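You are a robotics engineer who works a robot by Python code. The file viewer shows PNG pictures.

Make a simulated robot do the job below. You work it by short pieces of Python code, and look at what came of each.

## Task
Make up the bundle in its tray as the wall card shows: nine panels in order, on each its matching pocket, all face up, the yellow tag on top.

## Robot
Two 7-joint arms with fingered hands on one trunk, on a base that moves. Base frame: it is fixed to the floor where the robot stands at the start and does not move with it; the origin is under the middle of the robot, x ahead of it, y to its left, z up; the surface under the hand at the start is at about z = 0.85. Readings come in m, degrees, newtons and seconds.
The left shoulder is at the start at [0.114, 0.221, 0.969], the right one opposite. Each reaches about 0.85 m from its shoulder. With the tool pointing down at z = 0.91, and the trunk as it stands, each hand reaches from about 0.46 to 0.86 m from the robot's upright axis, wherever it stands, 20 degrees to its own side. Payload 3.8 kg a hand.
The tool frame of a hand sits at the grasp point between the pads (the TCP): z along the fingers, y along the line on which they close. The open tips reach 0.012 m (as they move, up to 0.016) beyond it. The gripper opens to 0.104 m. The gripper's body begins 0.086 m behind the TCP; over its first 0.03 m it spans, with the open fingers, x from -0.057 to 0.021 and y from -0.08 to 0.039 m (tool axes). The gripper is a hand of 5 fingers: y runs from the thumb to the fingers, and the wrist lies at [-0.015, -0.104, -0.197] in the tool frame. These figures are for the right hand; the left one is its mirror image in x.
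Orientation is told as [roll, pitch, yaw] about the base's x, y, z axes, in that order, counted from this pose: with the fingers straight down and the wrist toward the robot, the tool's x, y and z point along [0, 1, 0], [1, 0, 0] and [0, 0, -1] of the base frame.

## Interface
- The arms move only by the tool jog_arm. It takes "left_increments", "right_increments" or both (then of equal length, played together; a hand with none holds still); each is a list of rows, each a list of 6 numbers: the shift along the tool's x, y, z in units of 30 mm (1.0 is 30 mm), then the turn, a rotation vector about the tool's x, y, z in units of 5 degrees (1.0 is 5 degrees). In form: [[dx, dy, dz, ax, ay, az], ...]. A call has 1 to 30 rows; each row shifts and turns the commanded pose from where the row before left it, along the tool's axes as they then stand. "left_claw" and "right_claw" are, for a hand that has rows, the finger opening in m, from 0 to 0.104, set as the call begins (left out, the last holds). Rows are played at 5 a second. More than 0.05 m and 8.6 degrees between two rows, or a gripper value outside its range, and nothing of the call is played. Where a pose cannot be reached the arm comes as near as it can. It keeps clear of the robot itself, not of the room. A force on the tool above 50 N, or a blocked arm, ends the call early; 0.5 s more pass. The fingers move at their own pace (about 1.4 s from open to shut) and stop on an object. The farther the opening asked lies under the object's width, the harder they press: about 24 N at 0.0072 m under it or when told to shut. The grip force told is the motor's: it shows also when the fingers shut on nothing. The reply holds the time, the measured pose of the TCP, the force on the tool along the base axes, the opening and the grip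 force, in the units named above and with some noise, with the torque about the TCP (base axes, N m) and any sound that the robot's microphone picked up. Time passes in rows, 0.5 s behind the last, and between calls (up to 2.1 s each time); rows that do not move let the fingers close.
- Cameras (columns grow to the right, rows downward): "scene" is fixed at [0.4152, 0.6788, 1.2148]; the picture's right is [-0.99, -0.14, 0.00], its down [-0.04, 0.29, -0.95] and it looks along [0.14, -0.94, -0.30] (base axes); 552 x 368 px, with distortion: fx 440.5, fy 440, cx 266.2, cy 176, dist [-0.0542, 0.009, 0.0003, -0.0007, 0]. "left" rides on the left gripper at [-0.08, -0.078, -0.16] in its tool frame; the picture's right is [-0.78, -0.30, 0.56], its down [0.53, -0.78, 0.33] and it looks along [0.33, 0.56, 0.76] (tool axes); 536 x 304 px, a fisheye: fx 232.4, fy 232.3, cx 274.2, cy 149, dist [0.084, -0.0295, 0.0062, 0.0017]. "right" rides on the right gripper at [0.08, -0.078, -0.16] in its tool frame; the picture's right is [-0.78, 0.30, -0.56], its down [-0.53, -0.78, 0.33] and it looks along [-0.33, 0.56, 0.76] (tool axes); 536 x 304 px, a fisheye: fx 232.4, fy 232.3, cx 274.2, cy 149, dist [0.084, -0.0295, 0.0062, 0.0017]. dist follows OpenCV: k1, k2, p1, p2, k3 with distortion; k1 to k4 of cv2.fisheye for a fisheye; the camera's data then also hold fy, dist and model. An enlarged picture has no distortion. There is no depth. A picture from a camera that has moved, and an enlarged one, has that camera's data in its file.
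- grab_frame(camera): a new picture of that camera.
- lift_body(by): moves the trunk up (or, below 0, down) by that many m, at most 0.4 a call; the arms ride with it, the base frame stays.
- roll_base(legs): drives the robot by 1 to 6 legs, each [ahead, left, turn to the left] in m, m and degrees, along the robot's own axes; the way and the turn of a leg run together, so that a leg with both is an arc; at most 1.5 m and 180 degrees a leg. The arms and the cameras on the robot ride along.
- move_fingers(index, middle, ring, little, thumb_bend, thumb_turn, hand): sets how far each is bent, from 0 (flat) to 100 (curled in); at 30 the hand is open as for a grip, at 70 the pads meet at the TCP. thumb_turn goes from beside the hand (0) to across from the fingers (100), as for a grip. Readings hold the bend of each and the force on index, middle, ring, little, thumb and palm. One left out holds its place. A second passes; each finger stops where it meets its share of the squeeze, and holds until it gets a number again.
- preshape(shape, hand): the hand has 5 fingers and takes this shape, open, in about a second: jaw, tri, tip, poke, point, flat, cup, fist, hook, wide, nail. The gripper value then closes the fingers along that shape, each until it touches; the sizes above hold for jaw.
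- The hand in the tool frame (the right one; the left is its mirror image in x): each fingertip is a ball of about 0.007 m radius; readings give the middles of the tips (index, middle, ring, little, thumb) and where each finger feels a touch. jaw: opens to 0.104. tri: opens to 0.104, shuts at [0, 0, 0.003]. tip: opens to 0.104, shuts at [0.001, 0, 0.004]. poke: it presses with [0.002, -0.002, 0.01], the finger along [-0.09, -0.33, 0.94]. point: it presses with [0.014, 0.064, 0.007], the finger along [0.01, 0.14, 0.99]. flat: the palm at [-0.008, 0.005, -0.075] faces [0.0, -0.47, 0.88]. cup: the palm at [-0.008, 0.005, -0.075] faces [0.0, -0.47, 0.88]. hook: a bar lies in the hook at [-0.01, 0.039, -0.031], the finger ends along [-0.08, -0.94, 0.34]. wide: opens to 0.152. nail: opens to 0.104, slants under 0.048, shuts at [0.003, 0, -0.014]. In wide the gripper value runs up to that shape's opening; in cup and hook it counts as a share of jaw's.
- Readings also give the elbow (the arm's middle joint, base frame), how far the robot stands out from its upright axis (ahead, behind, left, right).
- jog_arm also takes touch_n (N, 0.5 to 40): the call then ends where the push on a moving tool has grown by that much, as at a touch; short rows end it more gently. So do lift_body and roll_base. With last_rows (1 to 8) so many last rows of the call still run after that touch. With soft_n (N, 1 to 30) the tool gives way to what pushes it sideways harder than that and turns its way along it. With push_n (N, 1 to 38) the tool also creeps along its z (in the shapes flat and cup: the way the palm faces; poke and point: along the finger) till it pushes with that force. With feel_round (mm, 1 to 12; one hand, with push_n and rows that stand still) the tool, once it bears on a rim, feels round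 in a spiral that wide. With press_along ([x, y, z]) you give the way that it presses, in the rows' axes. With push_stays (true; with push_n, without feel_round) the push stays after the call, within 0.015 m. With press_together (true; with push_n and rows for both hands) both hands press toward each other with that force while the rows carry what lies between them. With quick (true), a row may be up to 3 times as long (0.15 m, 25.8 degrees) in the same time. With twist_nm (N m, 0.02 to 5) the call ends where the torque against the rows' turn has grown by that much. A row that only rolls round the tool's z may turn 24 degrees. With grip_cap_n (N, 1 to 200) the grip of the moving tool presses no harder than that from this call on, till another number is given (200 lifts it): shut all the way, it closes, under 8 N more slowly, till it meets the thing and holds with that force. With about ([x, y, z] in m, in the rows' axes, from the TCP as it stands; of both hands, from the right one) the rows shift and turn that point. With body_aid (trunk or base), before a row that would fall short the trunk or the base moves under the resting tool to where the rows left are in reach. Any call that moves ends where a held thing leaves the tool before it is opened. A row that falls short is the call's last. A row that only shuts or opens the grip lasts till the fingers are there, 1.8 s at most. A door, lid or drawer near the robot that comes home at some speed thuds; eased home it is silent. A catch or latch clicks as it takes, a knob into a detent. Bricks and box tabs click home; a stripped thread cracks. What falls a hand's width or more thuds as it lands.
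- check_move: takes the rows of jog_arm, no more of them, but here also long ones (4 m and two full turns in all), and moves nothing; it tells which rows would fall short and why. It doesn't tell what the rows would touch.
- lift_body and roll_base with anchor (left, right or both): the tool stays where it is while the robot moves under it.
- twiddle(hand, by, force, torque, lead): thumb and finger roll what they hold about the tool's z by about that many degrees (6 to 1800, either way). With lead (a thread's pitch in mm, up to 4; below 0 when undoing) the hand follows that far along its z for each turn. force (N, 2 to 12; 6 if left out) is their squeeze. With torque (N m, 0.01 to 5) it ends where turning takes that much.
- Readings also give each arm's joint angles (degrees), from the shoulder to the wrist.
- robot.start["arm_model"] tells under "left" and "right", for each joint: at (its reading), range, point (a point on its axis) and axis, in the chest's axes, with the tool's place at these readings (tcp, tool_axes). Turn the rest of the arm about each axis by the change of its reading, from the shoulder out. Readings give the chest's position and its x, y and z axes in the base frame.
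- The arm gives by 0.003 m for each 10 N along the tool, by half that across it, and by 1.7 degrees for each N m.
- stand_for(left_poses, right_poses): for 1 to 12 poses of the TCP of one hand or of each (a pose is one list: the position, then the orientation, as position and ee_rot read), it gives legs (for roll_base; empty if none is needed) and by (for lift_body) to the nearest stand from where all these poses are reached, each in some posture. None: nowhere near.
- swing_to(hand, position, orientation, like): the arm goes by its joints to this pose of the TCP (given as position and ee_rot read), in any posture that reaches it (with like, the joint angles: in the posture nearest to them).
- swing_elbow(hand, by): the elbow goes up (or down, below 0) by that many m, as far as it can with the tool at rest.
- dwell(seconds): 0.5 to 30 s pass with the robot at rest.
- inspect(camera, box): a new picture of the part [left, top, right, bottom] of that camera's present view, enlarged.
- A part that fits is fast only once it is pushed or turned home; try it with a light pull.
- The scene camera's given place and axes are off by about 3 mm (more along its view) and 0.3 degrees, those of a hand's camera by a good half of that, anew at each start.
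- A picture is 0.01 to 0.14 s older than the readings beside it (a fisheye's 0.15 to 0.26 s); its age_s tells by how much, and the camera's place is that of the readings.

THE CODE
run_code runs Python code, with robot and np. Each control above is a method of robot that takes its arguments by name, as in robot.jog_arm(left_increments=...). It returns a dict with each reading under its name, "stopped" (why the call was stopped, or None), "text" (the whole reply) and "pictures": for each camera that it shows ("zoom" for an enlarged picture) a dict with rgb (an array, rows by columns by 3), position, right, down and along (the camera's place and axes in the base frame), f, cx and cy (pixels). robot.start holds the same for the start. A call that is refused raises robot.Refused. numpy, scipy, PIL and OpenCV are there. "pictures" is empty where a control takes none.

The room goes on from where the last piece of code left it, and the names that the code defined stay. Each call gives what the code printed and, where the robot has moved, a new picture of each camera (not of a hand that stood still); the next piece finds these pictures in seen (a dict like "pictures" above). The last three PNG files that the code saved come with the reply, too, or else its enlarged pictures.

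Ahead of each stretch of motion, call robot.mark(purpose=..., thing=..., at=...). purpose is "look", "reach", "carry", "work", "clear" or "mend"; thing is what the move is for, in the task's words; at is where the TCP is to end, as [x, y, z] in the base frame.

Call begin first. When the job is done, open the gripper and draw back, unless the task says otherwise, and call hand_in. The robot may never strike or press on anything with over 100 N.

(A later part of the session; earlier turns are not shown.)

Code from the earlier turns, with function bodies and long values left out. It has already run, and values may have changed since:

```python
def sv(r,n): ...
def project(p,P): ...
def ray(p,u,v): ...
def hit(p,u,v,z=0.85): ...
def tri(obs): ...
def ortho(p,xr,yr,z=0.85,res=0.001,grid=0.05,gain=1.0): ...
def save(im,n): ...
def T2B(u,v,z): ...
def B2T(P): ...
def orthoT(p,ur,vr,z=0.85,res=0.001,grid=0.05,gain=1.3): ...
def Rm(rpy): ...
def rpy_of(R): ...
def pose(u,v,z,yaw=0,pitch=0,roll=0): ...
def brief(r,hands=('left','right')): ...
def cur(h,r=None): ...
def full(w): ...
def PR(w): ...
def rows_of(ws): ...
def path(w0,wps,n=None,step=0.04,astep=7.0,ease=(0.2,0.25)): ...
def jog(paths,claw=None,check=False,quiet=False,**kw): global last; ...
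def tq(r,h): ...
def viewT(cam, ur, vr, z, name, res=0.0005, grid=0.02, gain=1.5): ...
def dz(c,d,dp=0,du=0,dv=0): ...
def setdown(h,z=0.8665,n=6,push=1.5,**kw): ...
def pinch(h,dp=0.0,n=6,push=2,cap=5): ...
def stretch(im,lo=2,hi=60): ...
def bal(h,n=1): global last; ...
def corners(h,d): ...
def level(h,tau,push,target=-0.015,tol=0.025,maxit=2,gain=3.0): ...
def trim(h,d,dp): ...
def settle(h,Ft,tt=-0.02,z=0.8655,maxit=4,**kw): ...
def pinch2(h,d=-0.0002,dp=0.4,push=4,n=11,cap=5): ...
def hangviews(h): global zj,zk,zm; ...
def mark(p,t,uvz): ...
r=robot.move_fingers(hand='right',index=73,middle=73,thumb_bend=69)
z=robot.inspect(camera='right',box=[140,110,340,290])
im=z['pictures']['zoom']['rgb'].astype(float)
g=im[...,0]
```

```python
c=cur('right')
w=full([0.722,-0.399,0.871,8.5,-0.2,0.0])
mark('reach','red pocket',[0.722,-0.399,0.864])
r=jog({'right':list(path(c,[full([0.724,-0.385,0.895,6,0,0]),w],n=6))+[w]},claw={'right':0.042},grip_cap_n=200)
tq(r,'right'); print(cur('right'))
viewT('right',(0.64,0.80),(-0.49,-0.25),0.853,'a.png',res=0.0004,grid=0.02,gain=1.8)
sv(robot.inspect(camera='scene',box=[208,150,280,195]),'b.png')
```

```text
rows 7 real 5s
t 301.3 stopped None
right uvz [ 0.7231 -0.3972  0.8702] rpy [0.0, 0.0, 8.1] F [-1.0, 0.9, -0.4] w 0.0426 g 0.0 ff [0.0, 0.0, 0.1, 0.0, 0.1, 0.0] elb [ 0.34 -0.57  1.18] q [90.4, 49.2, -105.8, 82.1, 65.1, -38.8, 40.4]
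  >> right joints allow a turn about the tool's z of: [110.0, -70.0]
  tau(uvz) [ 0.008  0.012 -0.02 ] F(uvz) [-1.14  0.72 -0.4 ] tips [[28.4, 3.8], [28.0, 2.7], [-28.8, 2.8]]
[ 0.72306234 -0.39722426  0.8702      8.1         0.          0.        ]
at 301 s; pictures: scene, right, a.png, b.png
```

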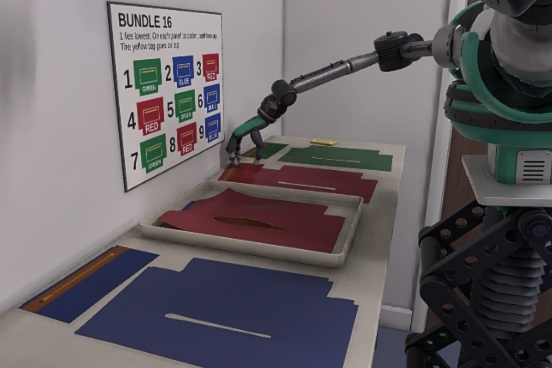

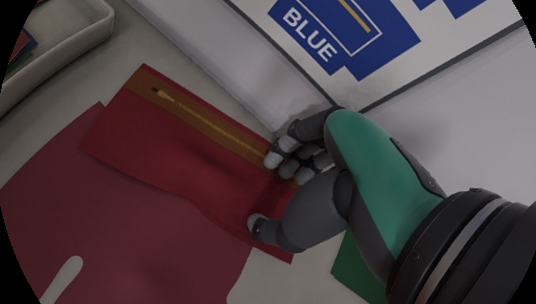

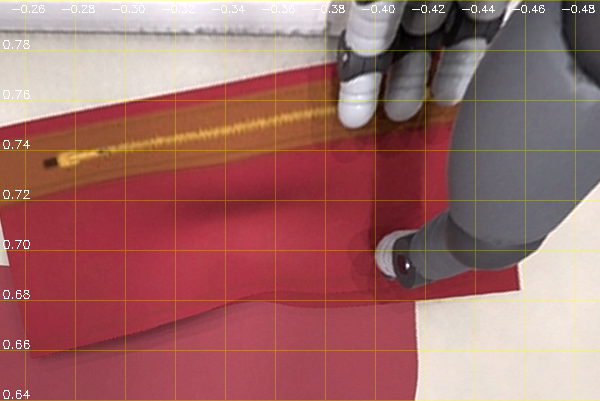

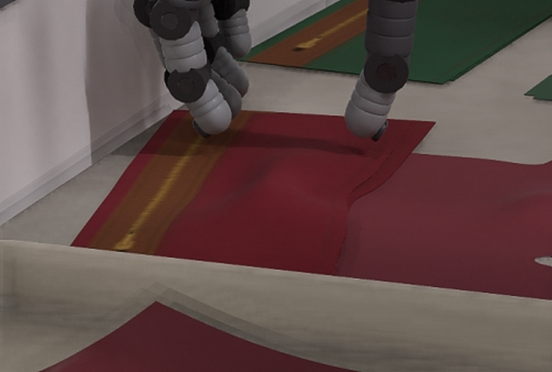

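```python
ok=settle('right',2.2,-0.015,0.8655)
print(ok,cur('right'))
```

```text
rows 8 real 5s
t 303.2 stopped None
right uvz [ 0.7215 -0.3985  0.8635] rpy [0.0, 0.1, 8.1] F [-0.3, -1.6, 2.7] w 0.0425 g 0.1 ff [0.0, 0.0, 0.0, 0.1, 0.2, 0.1] elb [ 0.35 -0.57  1.17] q [89.6, 48.8, -105.8, 81.5, 64.7, -38.3, 40.6]
  >> left_mean force: [0.0, -0.43, -0.26]
  >> right_mean force: [-0.25, -0.24, 2.42]
  >> right joints allow a turn about the tool's z of: [110.0, -10.0]
  tau(uvz) [-0.014  0.079  0.03 ] F(uvz) [-0.02 -1.63  2.7 ] tips [[28.4, 3.8], [28.0, 2.7], [-28.9, 2.8]]
tau_v [np.float64(0.079), np.float64(0.101)] Fz [2.7, 2.8] pitch 0.1
trim 0.15 0.23 tau_v [np.float64(0.031), np.float64(0.089)] Fz [0.7, 1.33] pitch 0.0
trim -0.22 0.17 tau_v [np.float64(0.079), np.float64(0.059)] Fz [2.0, 1.96] pitch 0.1
trim 0 0.19 tau_v [np.float64(-0.052), np.float64(-0.048)] Fz [1.6, 1.63] pitch 0.3
trim -0.14 -0.12 tau_v [np.float64(-0.085), np.float64(-0.069)] Fz [0.9, 1.31] pitch 0.3
False [ 0.72094551 -0.39789434  0.8638      8.1         0.3        -0.1       ]
at 308 s; pictures: scene, right
```

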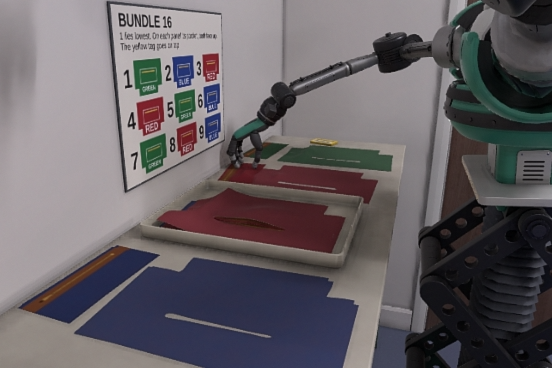

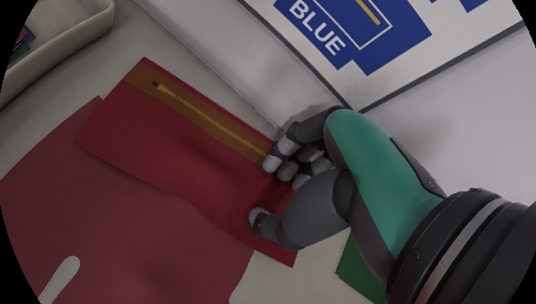

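```python
print(trim('right',-0.00025,-0.03))
```

```text
tau_v [np.float64(0.012), np.float64(-0.048)] Fz [1.4, 1.16] pitch 0.3
(np.float64(-0.01800606297800948), 1.16)
at 309 s; pictures: scene
```

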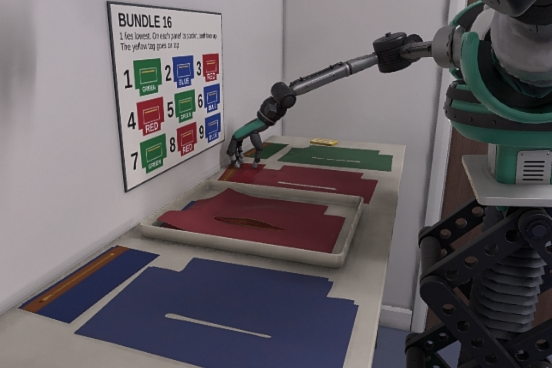

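```python
c=cur('right')
r=jog({'right':[c]+[dz(c,-0.0002)]*8},claw={'right':0.0},grip_cap_n=5,push_n=2.3)
tq(r,'right'); print(cur('right'))
viewT('right',(0.64,0.80),(-0.49,-0.23),0.853,'a.png',res=0.0004,grid=0.02,gain=1.8)
sv(robot.inspect(camera='scene',box=[208,150,280,195]),'b.png')
sv(robot.inspect(camera='left',box=[410,0,480,60]),'c.png')
```

```text
rows 8 real 15s
t 311.6 stopped None
right uvz [ 0.7204 -0.3973  0.8631] rpy [-0.1, 0.2, 8.1] F [0.4, 0.6, 0.3] w 0.0164 g 5.1 ff [0.0, 0.1, 0.0, 0.1, 0.0, 0.1] elb [ 0.35 -0.58  1.17] q [89.5, 48.7, -105.7, 81.4, 64.9, -38.6, 40.4]
  >> left_mean force: [0.17, 0.15, -0.12]
  >> right_mean force: [0.4, -0.14, 2.3]
  >> right joints allow a turn about the tool's z of: [110.0, -10.0]
  tau(uvz) [-0.054 -0.04   0.   ] F(uvz) [0.29 0.66 0.3 ] tips [[12.2, 2.7], [13.3, 2.2], [-9.7, 0.9]]
[ 0.7204322  -0.39727264  0.8631      8.1         0.2        -0.1       ]
at 312 s; pictures: scene, right, a.png, b.png, c.png
```

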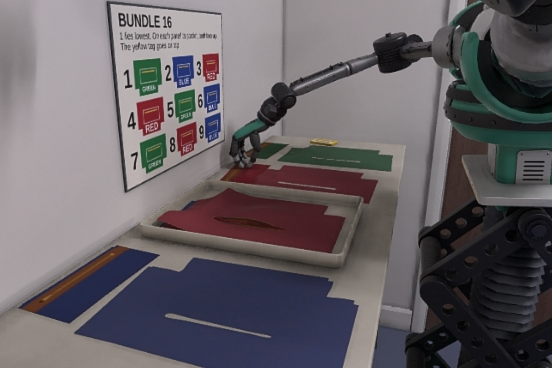

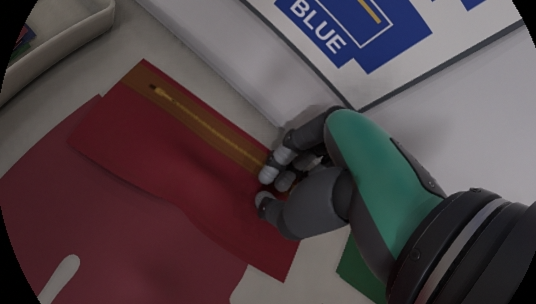

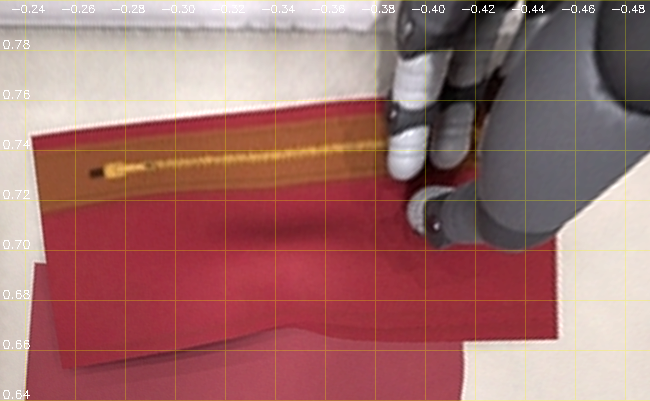

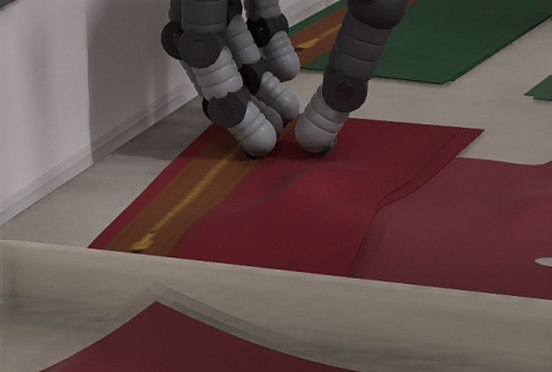

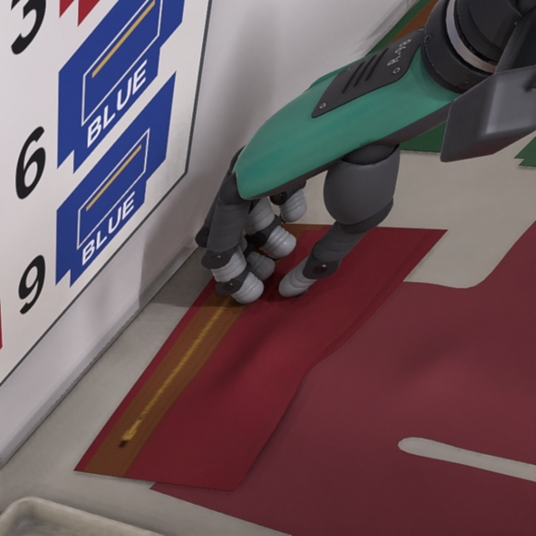

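```python
c=cur('right')
mark('mend','red pocket',[0.708,-0.346,0.8645])
w1=dz(c,0.008); 
r=jog({'right':[c,dz(c,0.004),w1]},quiet=True)
w2=full([0.708,-0.346,0.872,4,0.15,0]); w3=full([0.708,-0.346,0.8652,4,0.15,0])
r=jog({'right':list(path(w1,[full([0.712,-0.37,0.874,6,0.15,0]),w2,w3],n=7))+[w3,w3,w3]},claw={'right':0.042},grip_cap_n=200)
tq(r,'right'); print(cur('right'))
viewT('right',(0.64,0.80),(-0.49,-0.23),0.853,'a.png',res=0.0004,grid=0.02,gain=1.8)
sv(robot.inspect(camera='scene',box=[208,150,280,195]),'b.png')
```

```text
rows 10 real 8s
t 314.9 stopped None
right uvz [ 0.7096 -0.346   0.8642] rpy [-0.1, 0.2, 4.2] F [-1.3, -1.4, 4.2] w 0.0412 g 0.0 ff [0.0, 0.0, 0.1, 0.0, 0.0, 0.0] elb [ 0.36 -0.56  1.17] q [88.4, 44.6, -103.9, 86.0, 54.9, -45.5, 55.8]
  >> left_mean force: [0.28, -0.06, 0.18]
  >> right_mean force: [-0.82, -0.8, 4.22]
  >> right joints allow a turn about the tool's z of: [110.0, -20.0]
  tau(uvz) [-0.045  0.023  0.02 ] F(uvz) [-1.04 -1.6   4.2 ] tips [[27.7, 3.6], [27.5, 3.3], [-28.5, 3.1]]
[ 0.70964094 -0.34596066  0.8642      4.2         0.2        -0.1       ]
at 315 s; pictures: scene, right, a.png, b.png
```

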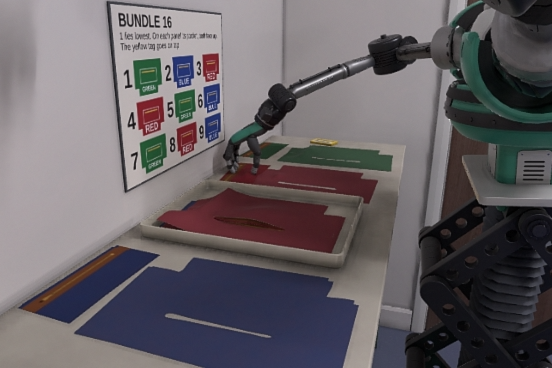

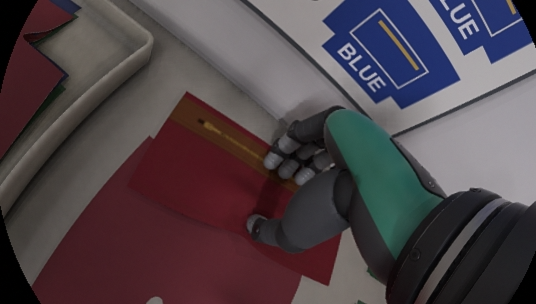

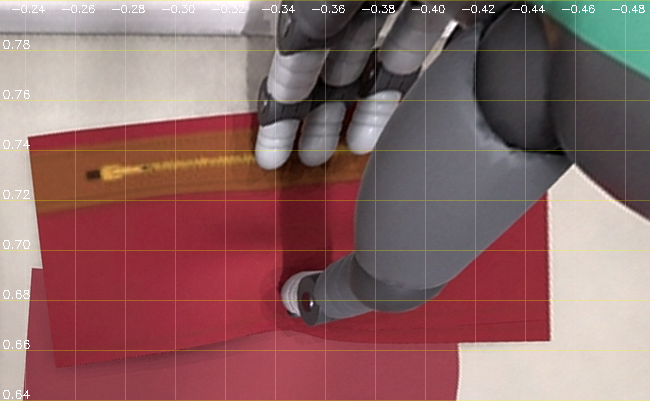

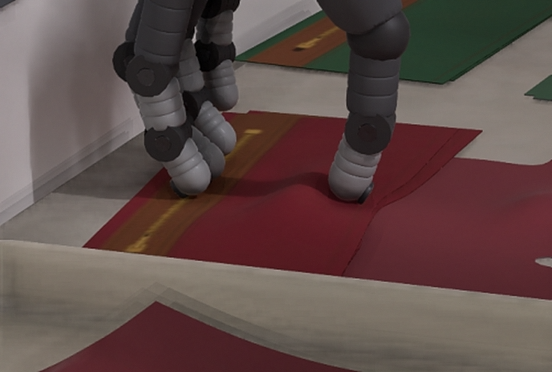

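```python
print(trim('right',0.0011,0.0))
```

```text
tau_v [np.float64(0.012), np.float64(0.039)] Fz [2.4, 2.98] pitch 0.2
(np.float64(0.025486244957917417), 2.98)
at 316 s; pictures: scene
```

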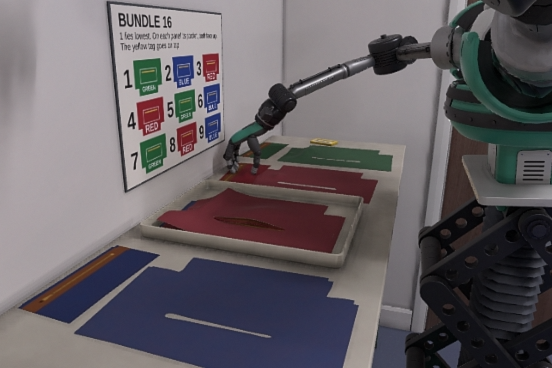

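```python
print(trim('right',0.0011,0.0)); print(cur('right'))
```

```text
tau_v [np.float64(0.017), np.float64(0.002)] Fz [1.9, 1.09] pitch 0.2
(np.float64(0.009182276971568265), 1.09)
[ 0.70733688 -0.3455468   0.8641      4.2         0.2        -0.1       ]
at 317 s; pictures: scene
```

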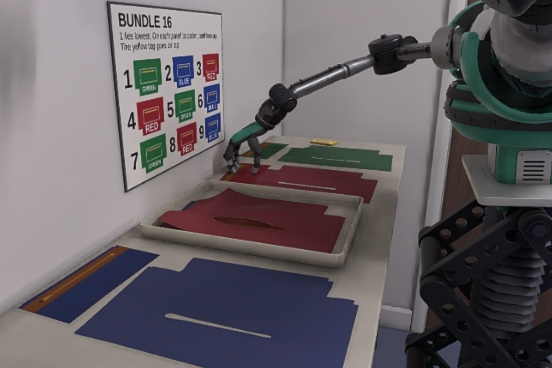

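```python
c=cur('right')
r=jog({'right':[c]+[dz(c,0.0004)]*8},claw={'right':0.0},grip_cap_n=5,push_n=1.0)
tq(r,'right'); print(cur('right'))
viewT('right',(0.64,0.80),(-0.49,-0.23),0.853,'a.png',res=0.0004,grid=0.02,gain=1.8)
sv(robot.inspect(camera='scene',box=[208,150,280,195]),'b.png')
sv(robot.inspect(camera='left',box=[410,0,480,60]),'c.png')
```

```text
rows 8 real 10s
t 319.5 stopped None
right uvz [ 0.7083 -0.3456  0.8653] rpy [-0.1, 0.1, 4.3] F [1.4, 0.2, 3.1] w 0.0002 g 3.6 ff [0.0, 0.0, 0.0, 0.1, 0.1, 0.1] elb [ 0.36 -0.56  1.17] q [88.5, 45.2, -103.8, 86.8, 54.7, -45.8, 56.0]
  >> left_mean force: [0.04, 0.02, 0.04]
  >> right_mean force: [-0.38, -0.32, 1.79]
  >> right joints allow a turn about the tool's z of: [110.0, -90.0]
  tau(uvz) [-0.013  0.018  0.02 ] F(uvz) [1.35 0.44 3.1 ] tips [[5.0, 4.8], [3.8, 5.5], [-11.0, 4.1]]
[ 0.70825779 -0.34559069  0.8653      4.3         0.1        -0.1       ]
at 320 s; pictures: scene, right, a.png, b.png, c.png
```

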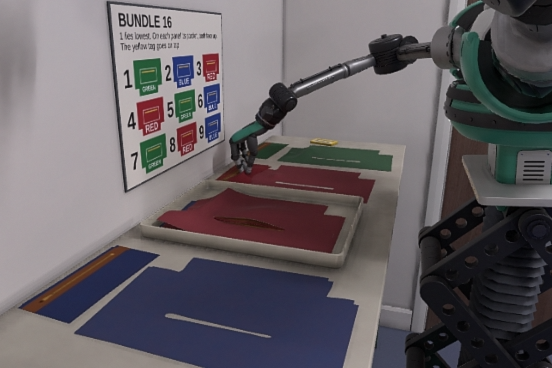

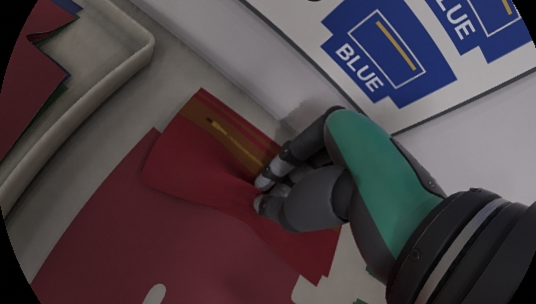

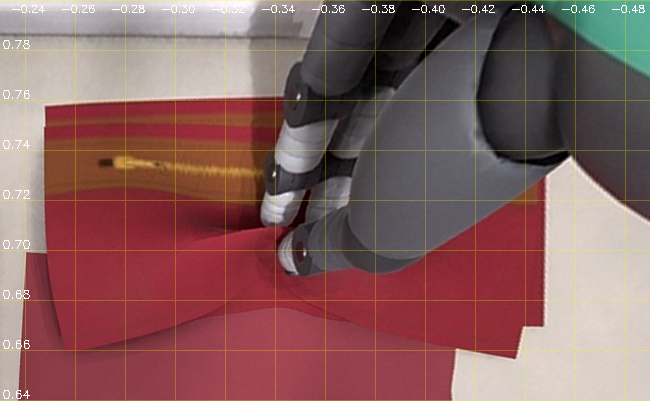

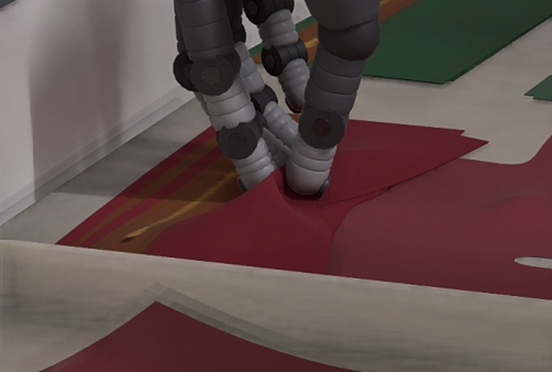

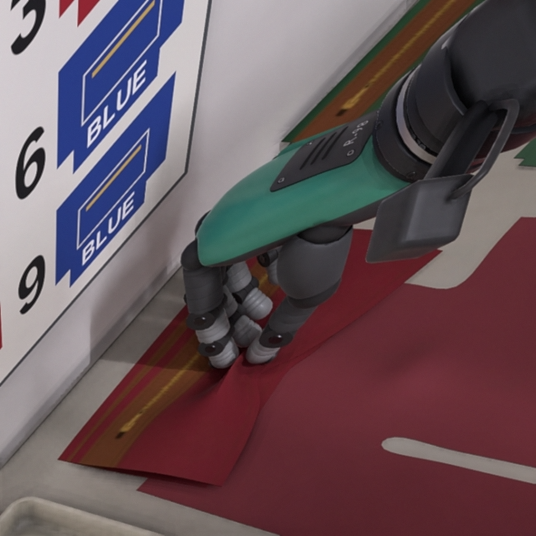

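```python
c=cur('right'); c0=dz(c,-0.0005)
w=full([0.70,-0.34,0.925,8,0,0])
mark('carry','red pocket',[0.572,-0.04,0.93])
r=jog({'right':list(path(c0,[dz(c,0.02),w],n=6))+[w]})
tq(r,'right'); print(cur('right'))
sv(robot.inspect(camera='scene',box=[190,130,300,205]),'b.png')
viewT('left',(0.62,0.80),(-0.49,-0.19),0.853,'c.png',res=0.0005,grid=0.02,gain=1.8)
```

```text
rows 7 real 9s
t 321.2 stopped None
right uvz [ 0.7    -0.3401  0.924 ] rpy [0.5, 0.3, 7.6] F [0.6, -0.9, 0.9] w 0.0002 g 5.4 ff [0.0, 0.0, 0.1, 0.0, 0.0, 0.1] elb [ 0.35 -0.58  1.19] q [93.1, 48.8, -100.5, 92.6, 60.9, -50.4, 49.2]
  >> right joints allow a turn about the tool's z of: [120.0, -100.0]
  tau(uvz) [-0.01  -0.002  0.02 ] F(uvz) [ 0.74 -0.78  0.9 ] tips [[4.0, 3.9], [2.7, 4.6], [-11.4, 4.1]]
[ 0.70000543 -0.34011543  0.924       7.6         0.3         0.5       ]
at 321 s; pictures: scene, right, b.png, c.png
```

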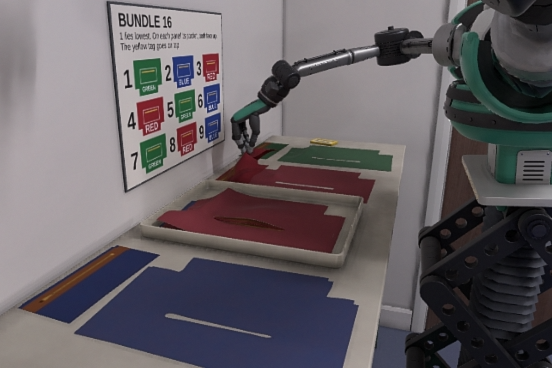

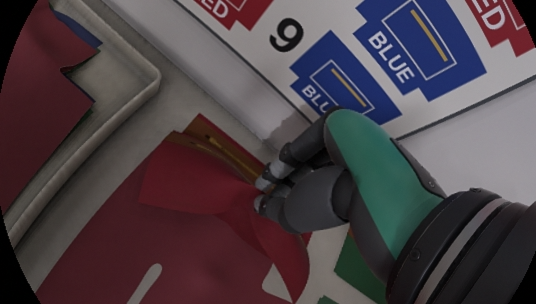

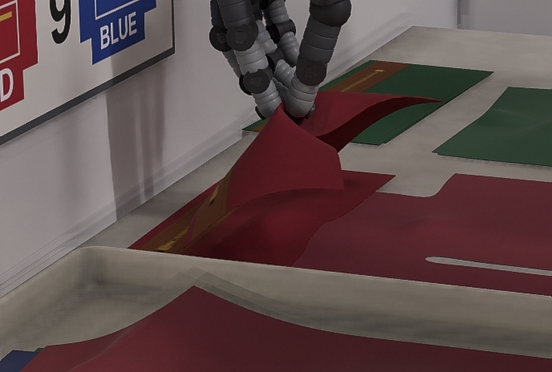

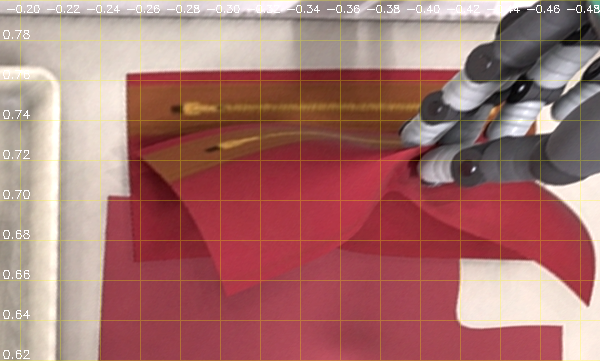

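```python
c=cur('right')
P=path(c,[full([0.66,-0.27,0.975,35,0,0]),full([0.60,-0.13,0.985,75,0,0]),full([0.572,-0.04,0.965,100,-3,0])],astep=7.0)
print(len(P))
r=jog({'right':list(P)+[P[-1]]})
tq(r,'right'); print(cur('right'))
sv(robot.inspect(camera='scene',box=[150,130,370,275]),'b.png')
viewT('left',(0.36,0.78),(-0.22,0.12),0.92,'c.png',res=0.0007,grid=0.04,gain=1.8)
viewT('right',(0.40,0.74),(-0.20,0.12),0.92,'a.png',res=0.0007,grid=0.04,gain=1.8)
```

```text
18
rows 18 real 17s
t 325.2 stopped None
right uvz [ 0.5721 -0.0425  0.9635] rpy [0.0, -2.6, 100.2] F [0.7, -0.4, 0.3] w 0.0002 g 4.8 ff [0.0, 0.0, 0.0, 0.0, 0.0, 0.0] elb [ 0.42 -0.42  1.16] q [86.0, 15.6, -85.8, 76.1, 109.3, -60.3, -47.3]
  >> right joints allow a turn about the tool's z of: [180.0, -60.0]
  tau(uvz) [ 0.02   0.003 -0.01 ] F(uvz) [ 0.76 -0.28  0.3 ] tips [[3.2, 5.0], [2.7, 4.6], [-11.4, 4.1]]
[ 5.72089679e-01 -4.25457340e-02  9.63500000e-01  1.00200000e+02
 -2.60000000e+00  0.00000000e+00]
at 325 s; pictures: scene, right, b.png, c.png, a.png
```

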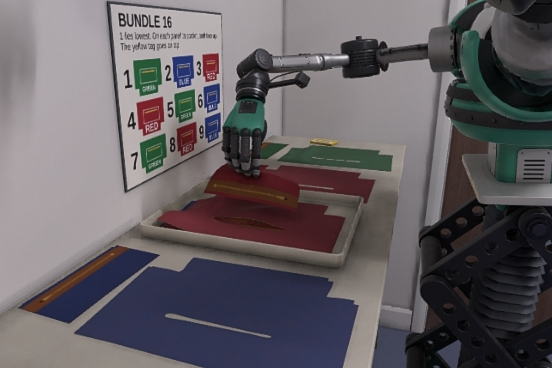

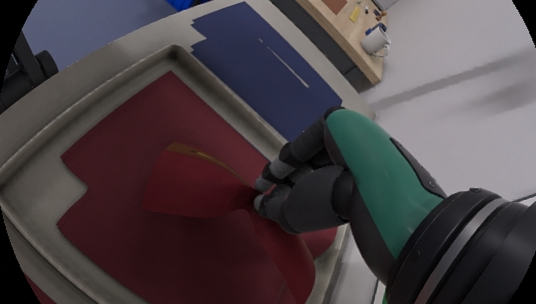

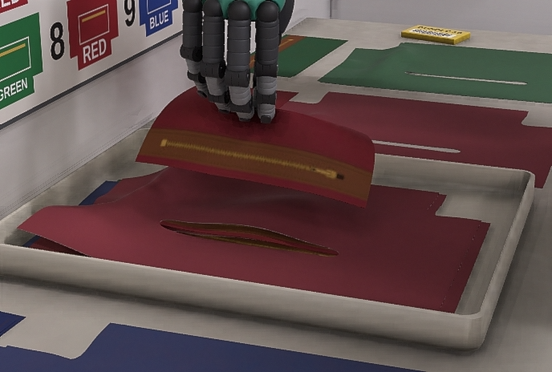

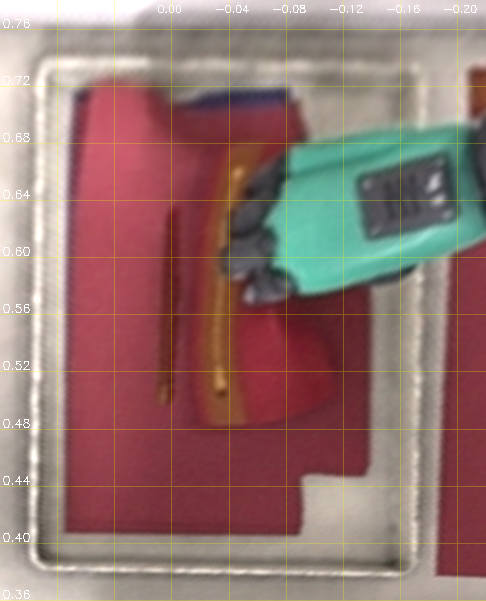

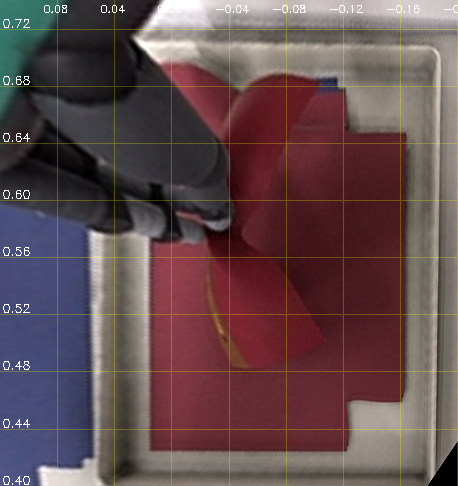

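```python
zs=robot.inspect(camera='scene',box=[190,150,320,237]); sv(zs,'a.png') if False else save(zs['pictures']['zoom']['rgb'],'a.png')
zr=robot.inspect(camera='right',box=[120,100,324,304]); save(np.clip(zr['pictures']['zoom']['rgb']*1.8,0,255).astype(np.uint8),'b.png')
zl=robot.inspect(camera='left',box=[380,60,520,200]); save(np.clip(zl['pictures']['zoom']['rgb']*1.5,0,255).astype(np.uint8),'c.png')
zs=zs['pictures']['zoom']; zr=zr['pictures']['zoom']; zl=zl['pictures']['zoom']
```

```text
at 325 s; pictures: a.png, b.png, c.png
```

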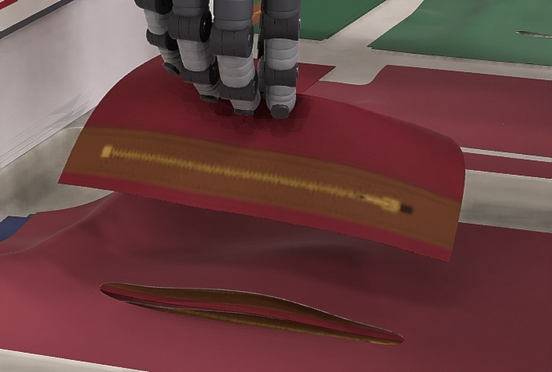

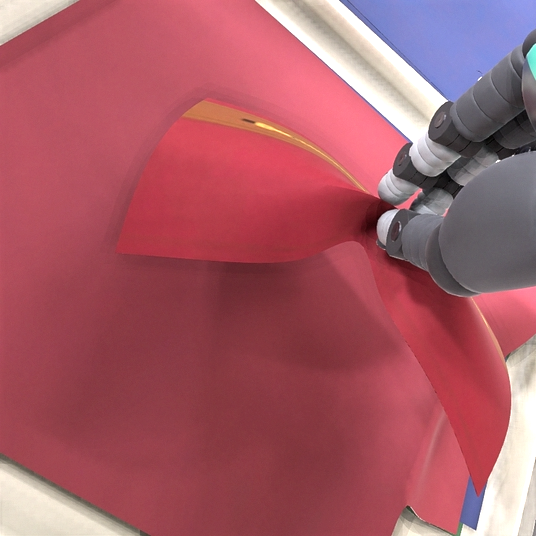

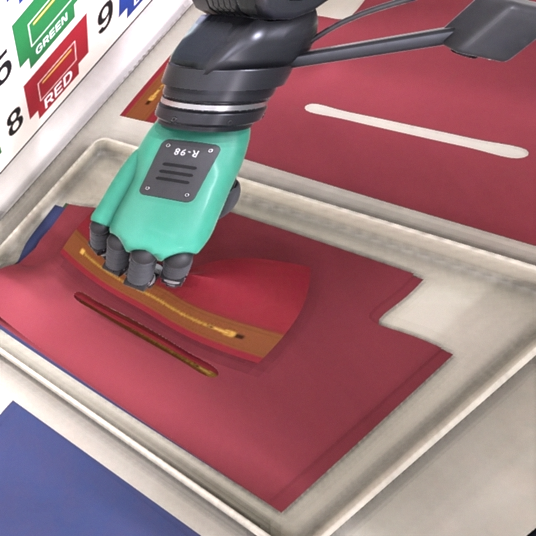

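```python
print(corners('right',{'zipnear':[(zs,450,262),(zl,260,364)],'zipfar':[(zs,58,183),(zl,59,251)],'backnear':[(zr,118,253),(zl,308,268)]}))
```

```text
zipnear [ 0.481 -0.028  0.898] [-0.091  0.014 -0.066] [0.0011 0.0011]
zipfar [ 0.682 -0.039  0.91 ] [ 0.11   0.004 -0.053] [0.0009 0.0009]
backnear [ 0.503 -0.109  0.928] [-0.069 -0.066 -0.035] [0.0002 0.0002]
None
at 325 s; pictures: none, as the robot has not moved
```

```python
c=cur('right')
e=full([0.564,-0.042,0.926,100,-16,0])
P=path(c,[full([0.566,-0.028,0.950,100,-14,0]),e],n=6)
r=jog({'right':list(P)+[e]})
sv(robot.inspect(camera='scene',box=[150,130,370,275]),'b.png')
viewT('left',(0.36,0.78),(-0.22,0.12),0.885,'c.png',res=0.0007,grid=0.04,gain=1.8)
```

```text
rows 7 real 6s
t 326.7 stopped None
right uvz [ 0.563  -0.0394  0.9265] rpy [0.0, -16.1, 99.8] F [0.7, 0.0, -0.5] w 0.0002 g 4.9 ff [0.0, 0.0, 0.0, 0.0, 0.0, 0.0] elb [ 0.4  -0.45  1.11] q [75.1, 21.0, -81.4, 78.9, 115.1, -52.2, -59.0]
  >> right joints allow a turn about the tool's z of: [30.0, -80.0]
at 327 s; pictures: scene, right, b.png, c.png
```

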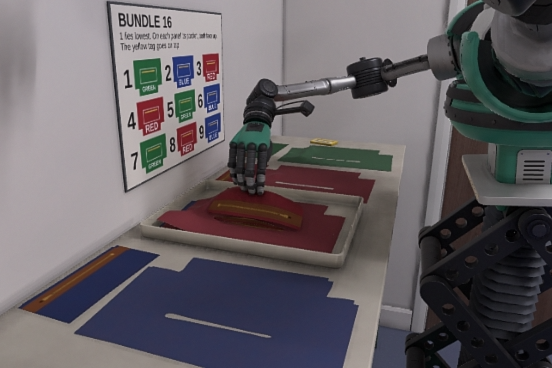

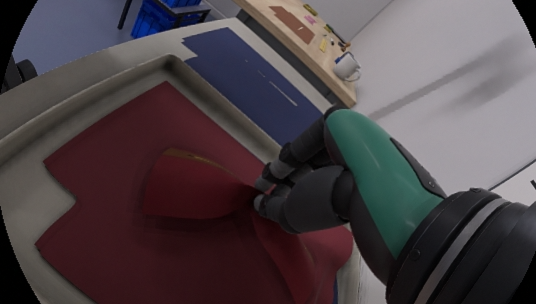

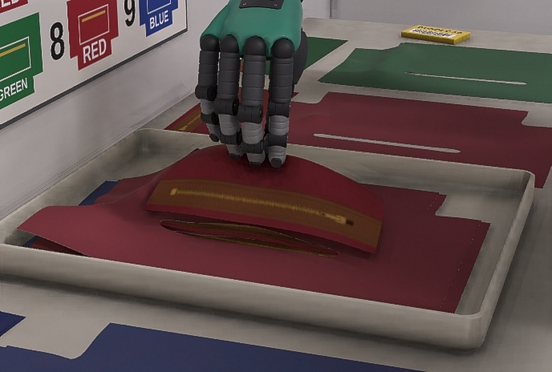

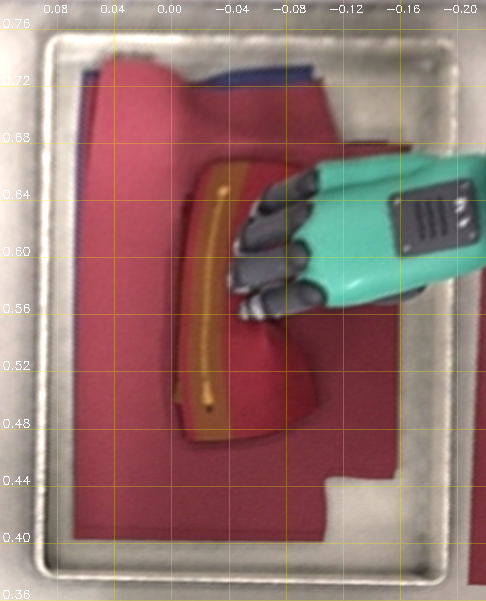

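```python
c=cur('right')
mark('clear','red pocket',[0.57,-0.10,0.99])
e=full([0.57,-0.10,0.99,80,-8,0])
P=[c,c,c,c]+list(path(c,[dz(c,0.025),e],n=6))
r=jog({'right':P},claw={'right':0.048},grip_cap_n=200)
sv(robot.inspect(camera='scene',box=[130,150,370,280]),'b.png')
viewT('left',(0.36,0.78),(-0.22,0.12),0.878,'c.png',res=0.0007,grid=0.04,gain=1.8)
```

```text
rows 10 real 15s
t 330.0 stopped None
right uvz [ 0.5685 -0.1012  0.9881] rpy [-0.2, -8.2, 80.1] F [-0.9, -0.4, -0.1] w 0.0477 g 0.0 ff [0.0, 0.1, 0.0, 0.1, 0.0, 0.0] elb [ 0.39 -0.51  1.18] q [90.6, 34.8, -89.8, 98.7, 101.6, -45.2, -22.5]
  >> right joints allow a turn about the tool's z of: [180.0, -150.0]
at 330 s; pictures: scene, right, b.png, c.png
```

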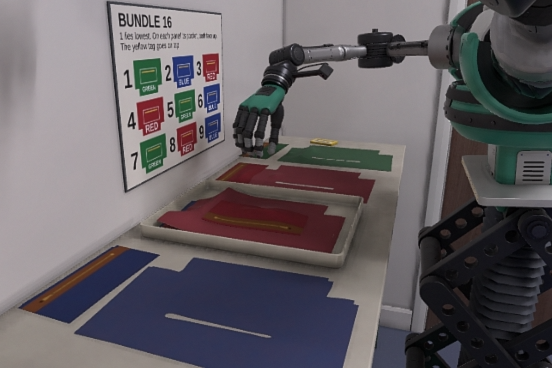

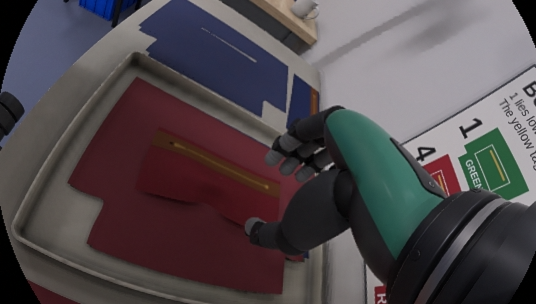

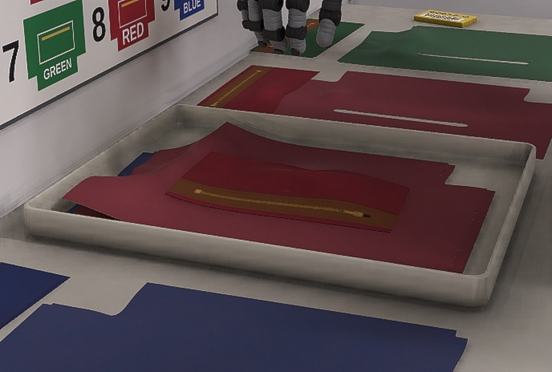

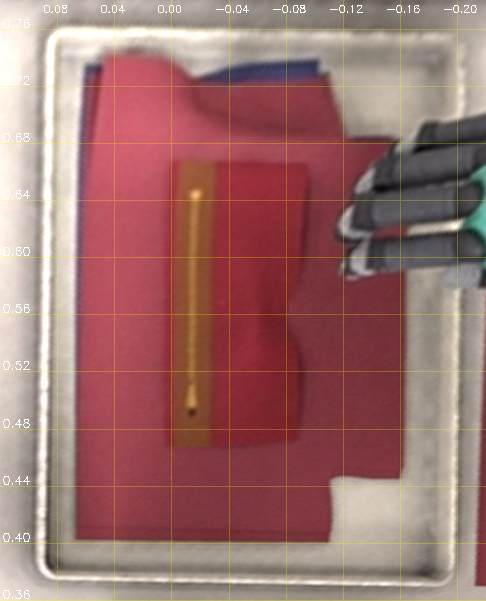

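```python
viewT('left',(0.30,0.80),(-0.84,-0.44),0.853,'a.png',res=0.0008,grid=0.04,gain=1.6)
sv(robot.inspect(camera='scene',box=[245,125,405,185]),'b.png')
```

```text
at 330 s; pictures: a.png, b.png
```

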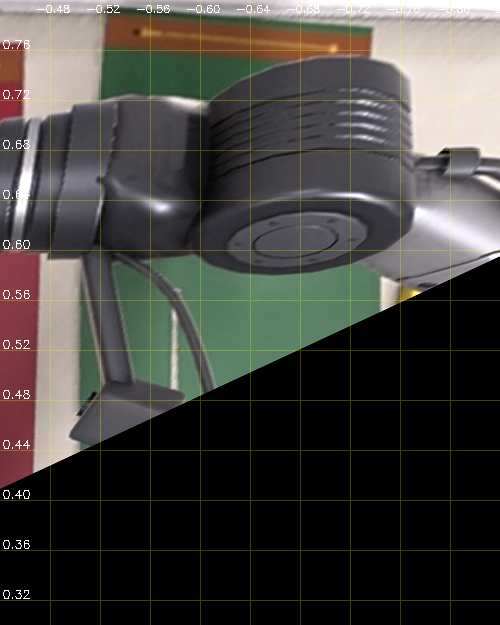

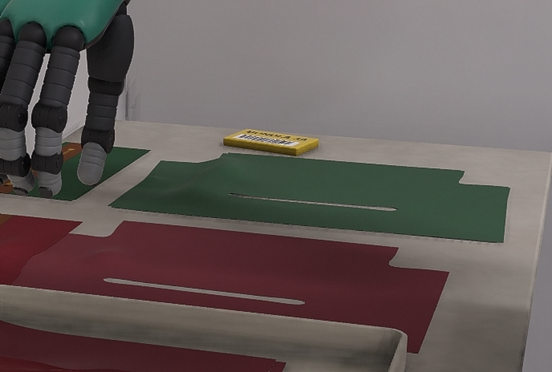

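```python
c=cur('right')
e=full([0.610,-0.612,0.885,0,0.1,0])
mark('reach','green panel',[0.610,-0.612,0.864])
P=path(c,[full([0.585,-0.33,1.0,45,-4,0]),full([0.605,-0.56,0.95,8,0,0]),e])
r=jog({'right':list(P)+[e]},claw={'right':0.05})
viewT('right',(0.50,0.72),(-0.76,-0.47),0.853,'a.png',res=0.0005,grid=0.02,gain=2.2)
sv(robot.inspect(camera='scene',box=[255,130,335,180]),'b.png')
viewT('left',(0.50,0.80),(-0.84,-0.44),0.853,'c.png',res=0.0007,grid=0.04,gain=2)
```

```text
rows 18 real 11s
t 333.8 stopped None
right uvz [ 0.6113 -0.6102  0.8865] rpy [-0.1, 0.0, 0.0] F [0.6, 0.2, 0.4] w 0.0495 g 0.1 ff [0.1, 0.1, 0.1, 0.0, 0.0, 0.1] elb [ 0.2  -0.66  1.19] q [81.0, 83.5, -94.1, 94.4, 75.0, -36.5, 19.0]
  >> right joints allow a turn about the tool's z of: [170.0, -100.0]
at 334 s; pictures: scene, right, a.png, b.png, c.png
```

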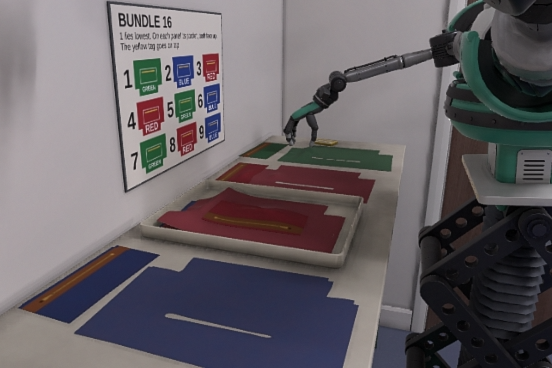

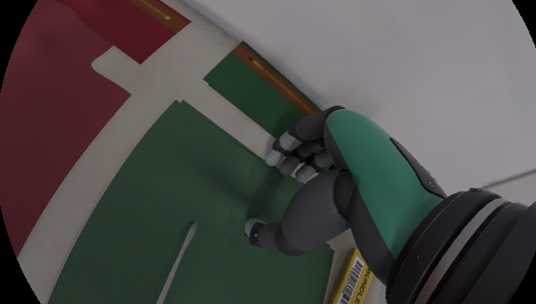

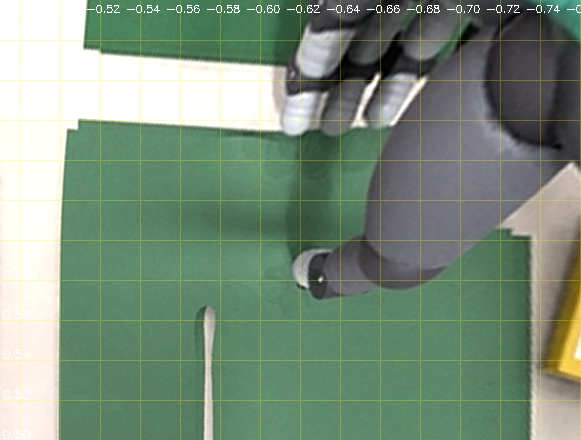

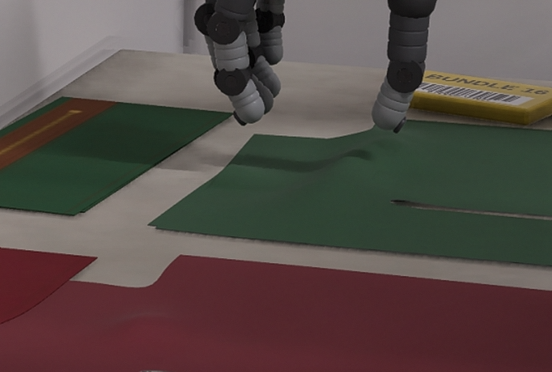

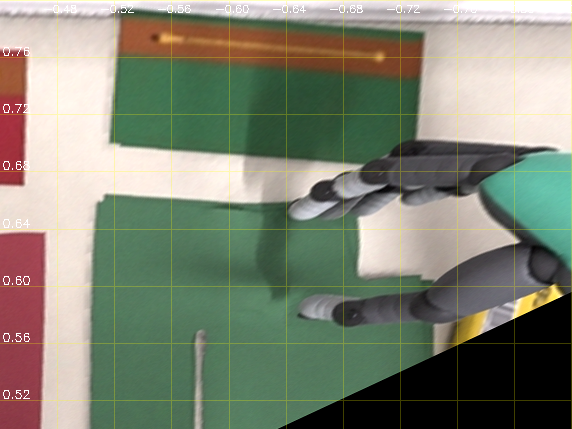

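```python
c=cur('right')
e=full([0.603,-0.611,0.8660,-1.5,0.1,0])
P=path(c,[e],n=5)
r=jog({'right':list(P)+[e]*4},push_n=1.0)
tq(r,'right'); print(cur('right')); 
sv(robot.inspect(camera='scene',box=[270,135,330,172]),'b.png')
```

```text
rows 9 real 8s
t 335.8 stopped None
right uvz [ 0.6008 -0.612   0.8634] rpy [-0.2, 0.3, -1.2] F [-0.1, 0.4, 1.1] w 0.0495 g 0.0 ff [0.0, 0.0, 0.0, 0.0, 0.0, 0.0] elb [ 0.2  -0.66  1.18] q [78.5, 83.3, -95.2, 94.5, 71.4, -33.6, 23.2]
  >> left_mean force: [-0.09, 0.16, -0.2]
  >> right_mean force: [0.24, 0.35, 0.39]
  >> right joints allow a turn about the tool's z of: [170.0, 0.0]
  tau(uvz) [-0.005 -0.031 -0.02 ] F(uvz) [-0.17  0.38  1.1 ] tips [[32.7, 3.8], [32.0, 4.3], [-33.1, 3.6]]
[ 0.60082927 -0.61196298  0.8634     -1.2         0.3        -0.2       ]
at 336 s; pictures: scene, right, b.png
```

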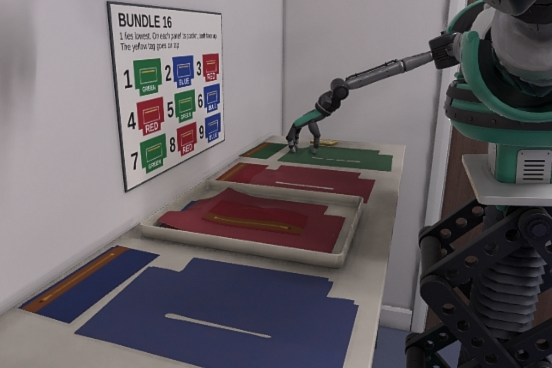

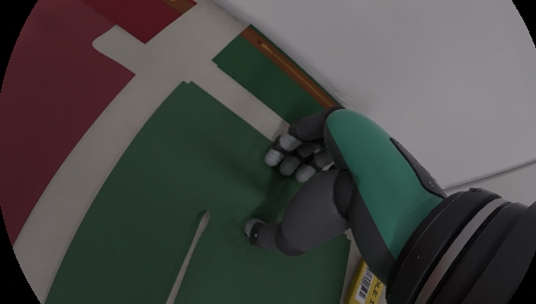

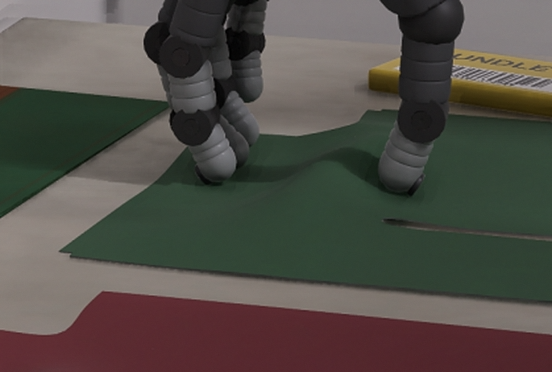

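```python
c=cur('right')
r=jog({'right':[c]+[dz(c,0.0002,-0.1)]*9},claw={'right':0.0},grip_cap_n=5,push_n=1.0)
tq(r,'right'); print(cur('right'))
viewT('right',(0.50,0.72),(-0.76,-0.47),0.853,'a.png',res=0.0005,grid=0.02,gain=2.2)
sv(robot.inspect(camera='scene',box=[270,135,330,172]),'b.png')
viewT('left',(0.50,0.80),(-0.84,-0.44),0.853,'c.png',res=0.0007,grid=0.04,gain=2)
```

```text
rows 9 real 14s
t 338.1 stopped None
right uvz [ 0.6024 -0.6125  0.8648] rpy [-0.2, 0.4, -1.2] F [-0.8, -0.5, 1.2] w 0.0 g 5.2 ff [0.0, 0.0, 0.0, 0.1, 0.0, 0.1] elb [ 0.19 -0.66  1.18] q [78.5, 83.4, -95.1, 94.6, 71.6, -33.8, 22.9]
  >> left_mean force: [0.03, 0.19, -0.09]
  >> right_mean force: [-0.26, 0.09, 1.78]
  >> right joints allow a turn about the tool's z of: [170.0, 0.0]
  tau(uvz) [-0.01  -0.002 -0.02 ] F(uvz) [-0.7  -0.63  1.2 ] tips [[2.7, 4.7], [2.9, 5.7], [-11.6, 4.2]]
[ 0.60244355 -0.61249599  0.8648     -1.2         0.4        -0.2       ]
at 338 s; pictures: scene, right, a.png, b.png, c.png
```

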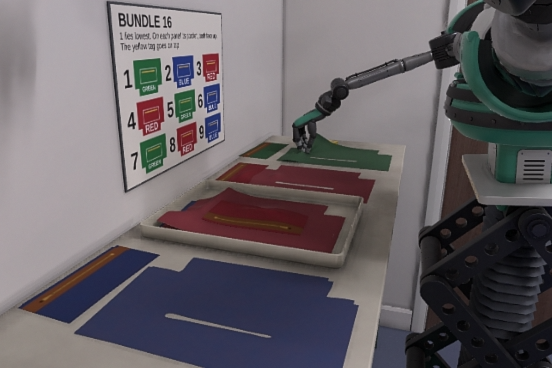

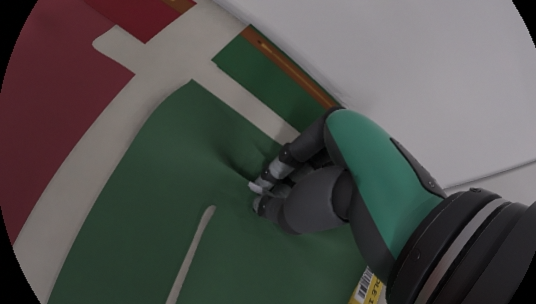

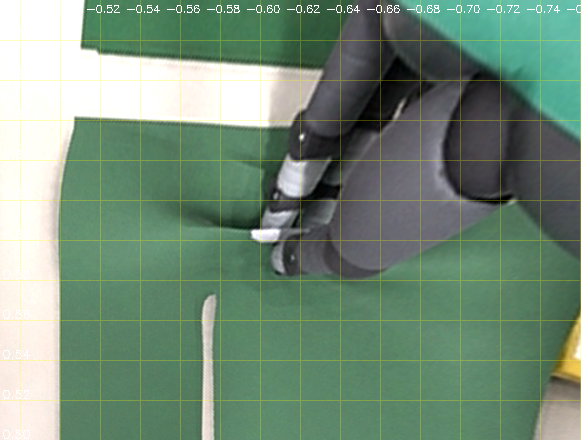

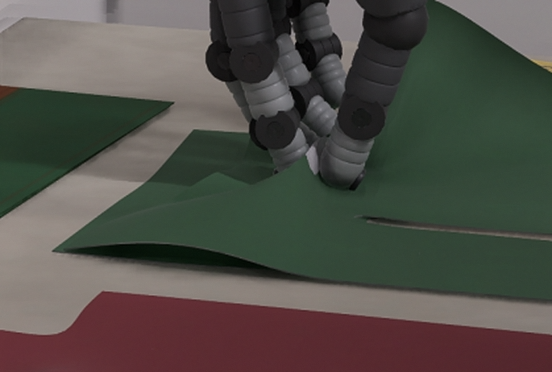

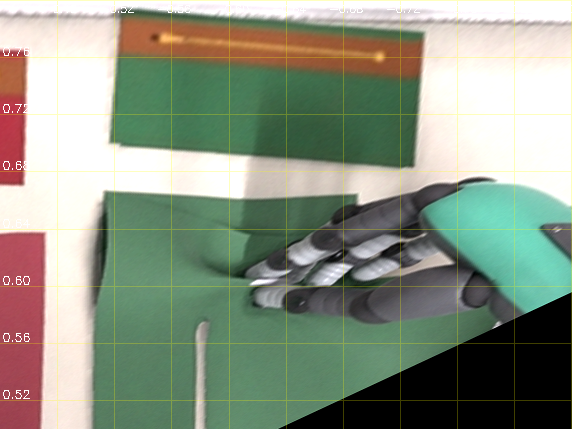

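```python
c=cur('right'); c0=dz(c,-0.0003)
mark('carry','green panel',[0.64,-0.045,0.94])
e=full([0.575,-0.612,0.95,0,2,0])
P=path(c0,[full([0.598,-0.612,0.895,-1,0.4,0]),e],n=6)
r=jog({'right':list(P)+[e]})
sv(robot.inspect(camera='scene',box=[255,100,405,190]),'b.png')
sv(robot.inspect(camera='left',box=[420,0,536,100]),'c.png')
```

```text
rows 7 real 9s
t 340.0 stopped None
right uvz [ 0.5768 -0.6098  0.9501] rpy [0.1, 1.7, -0.3] F [0.3, 0.4, -0.4] w 0.0 g 4.6 ff [0.0, 0.0, 0.1, 0.1, 0.0, 0.0] elb [ 0.16 -0.66  1.2 ] q [83.6, 91.9, -87.3, 103.8, 78.6, -47.4, 17.0]
  >> right joints allow a turn about the tool's z of: [170.0, -160.0]
at 340 s; pictures: scene, right, b.png, c.png
```

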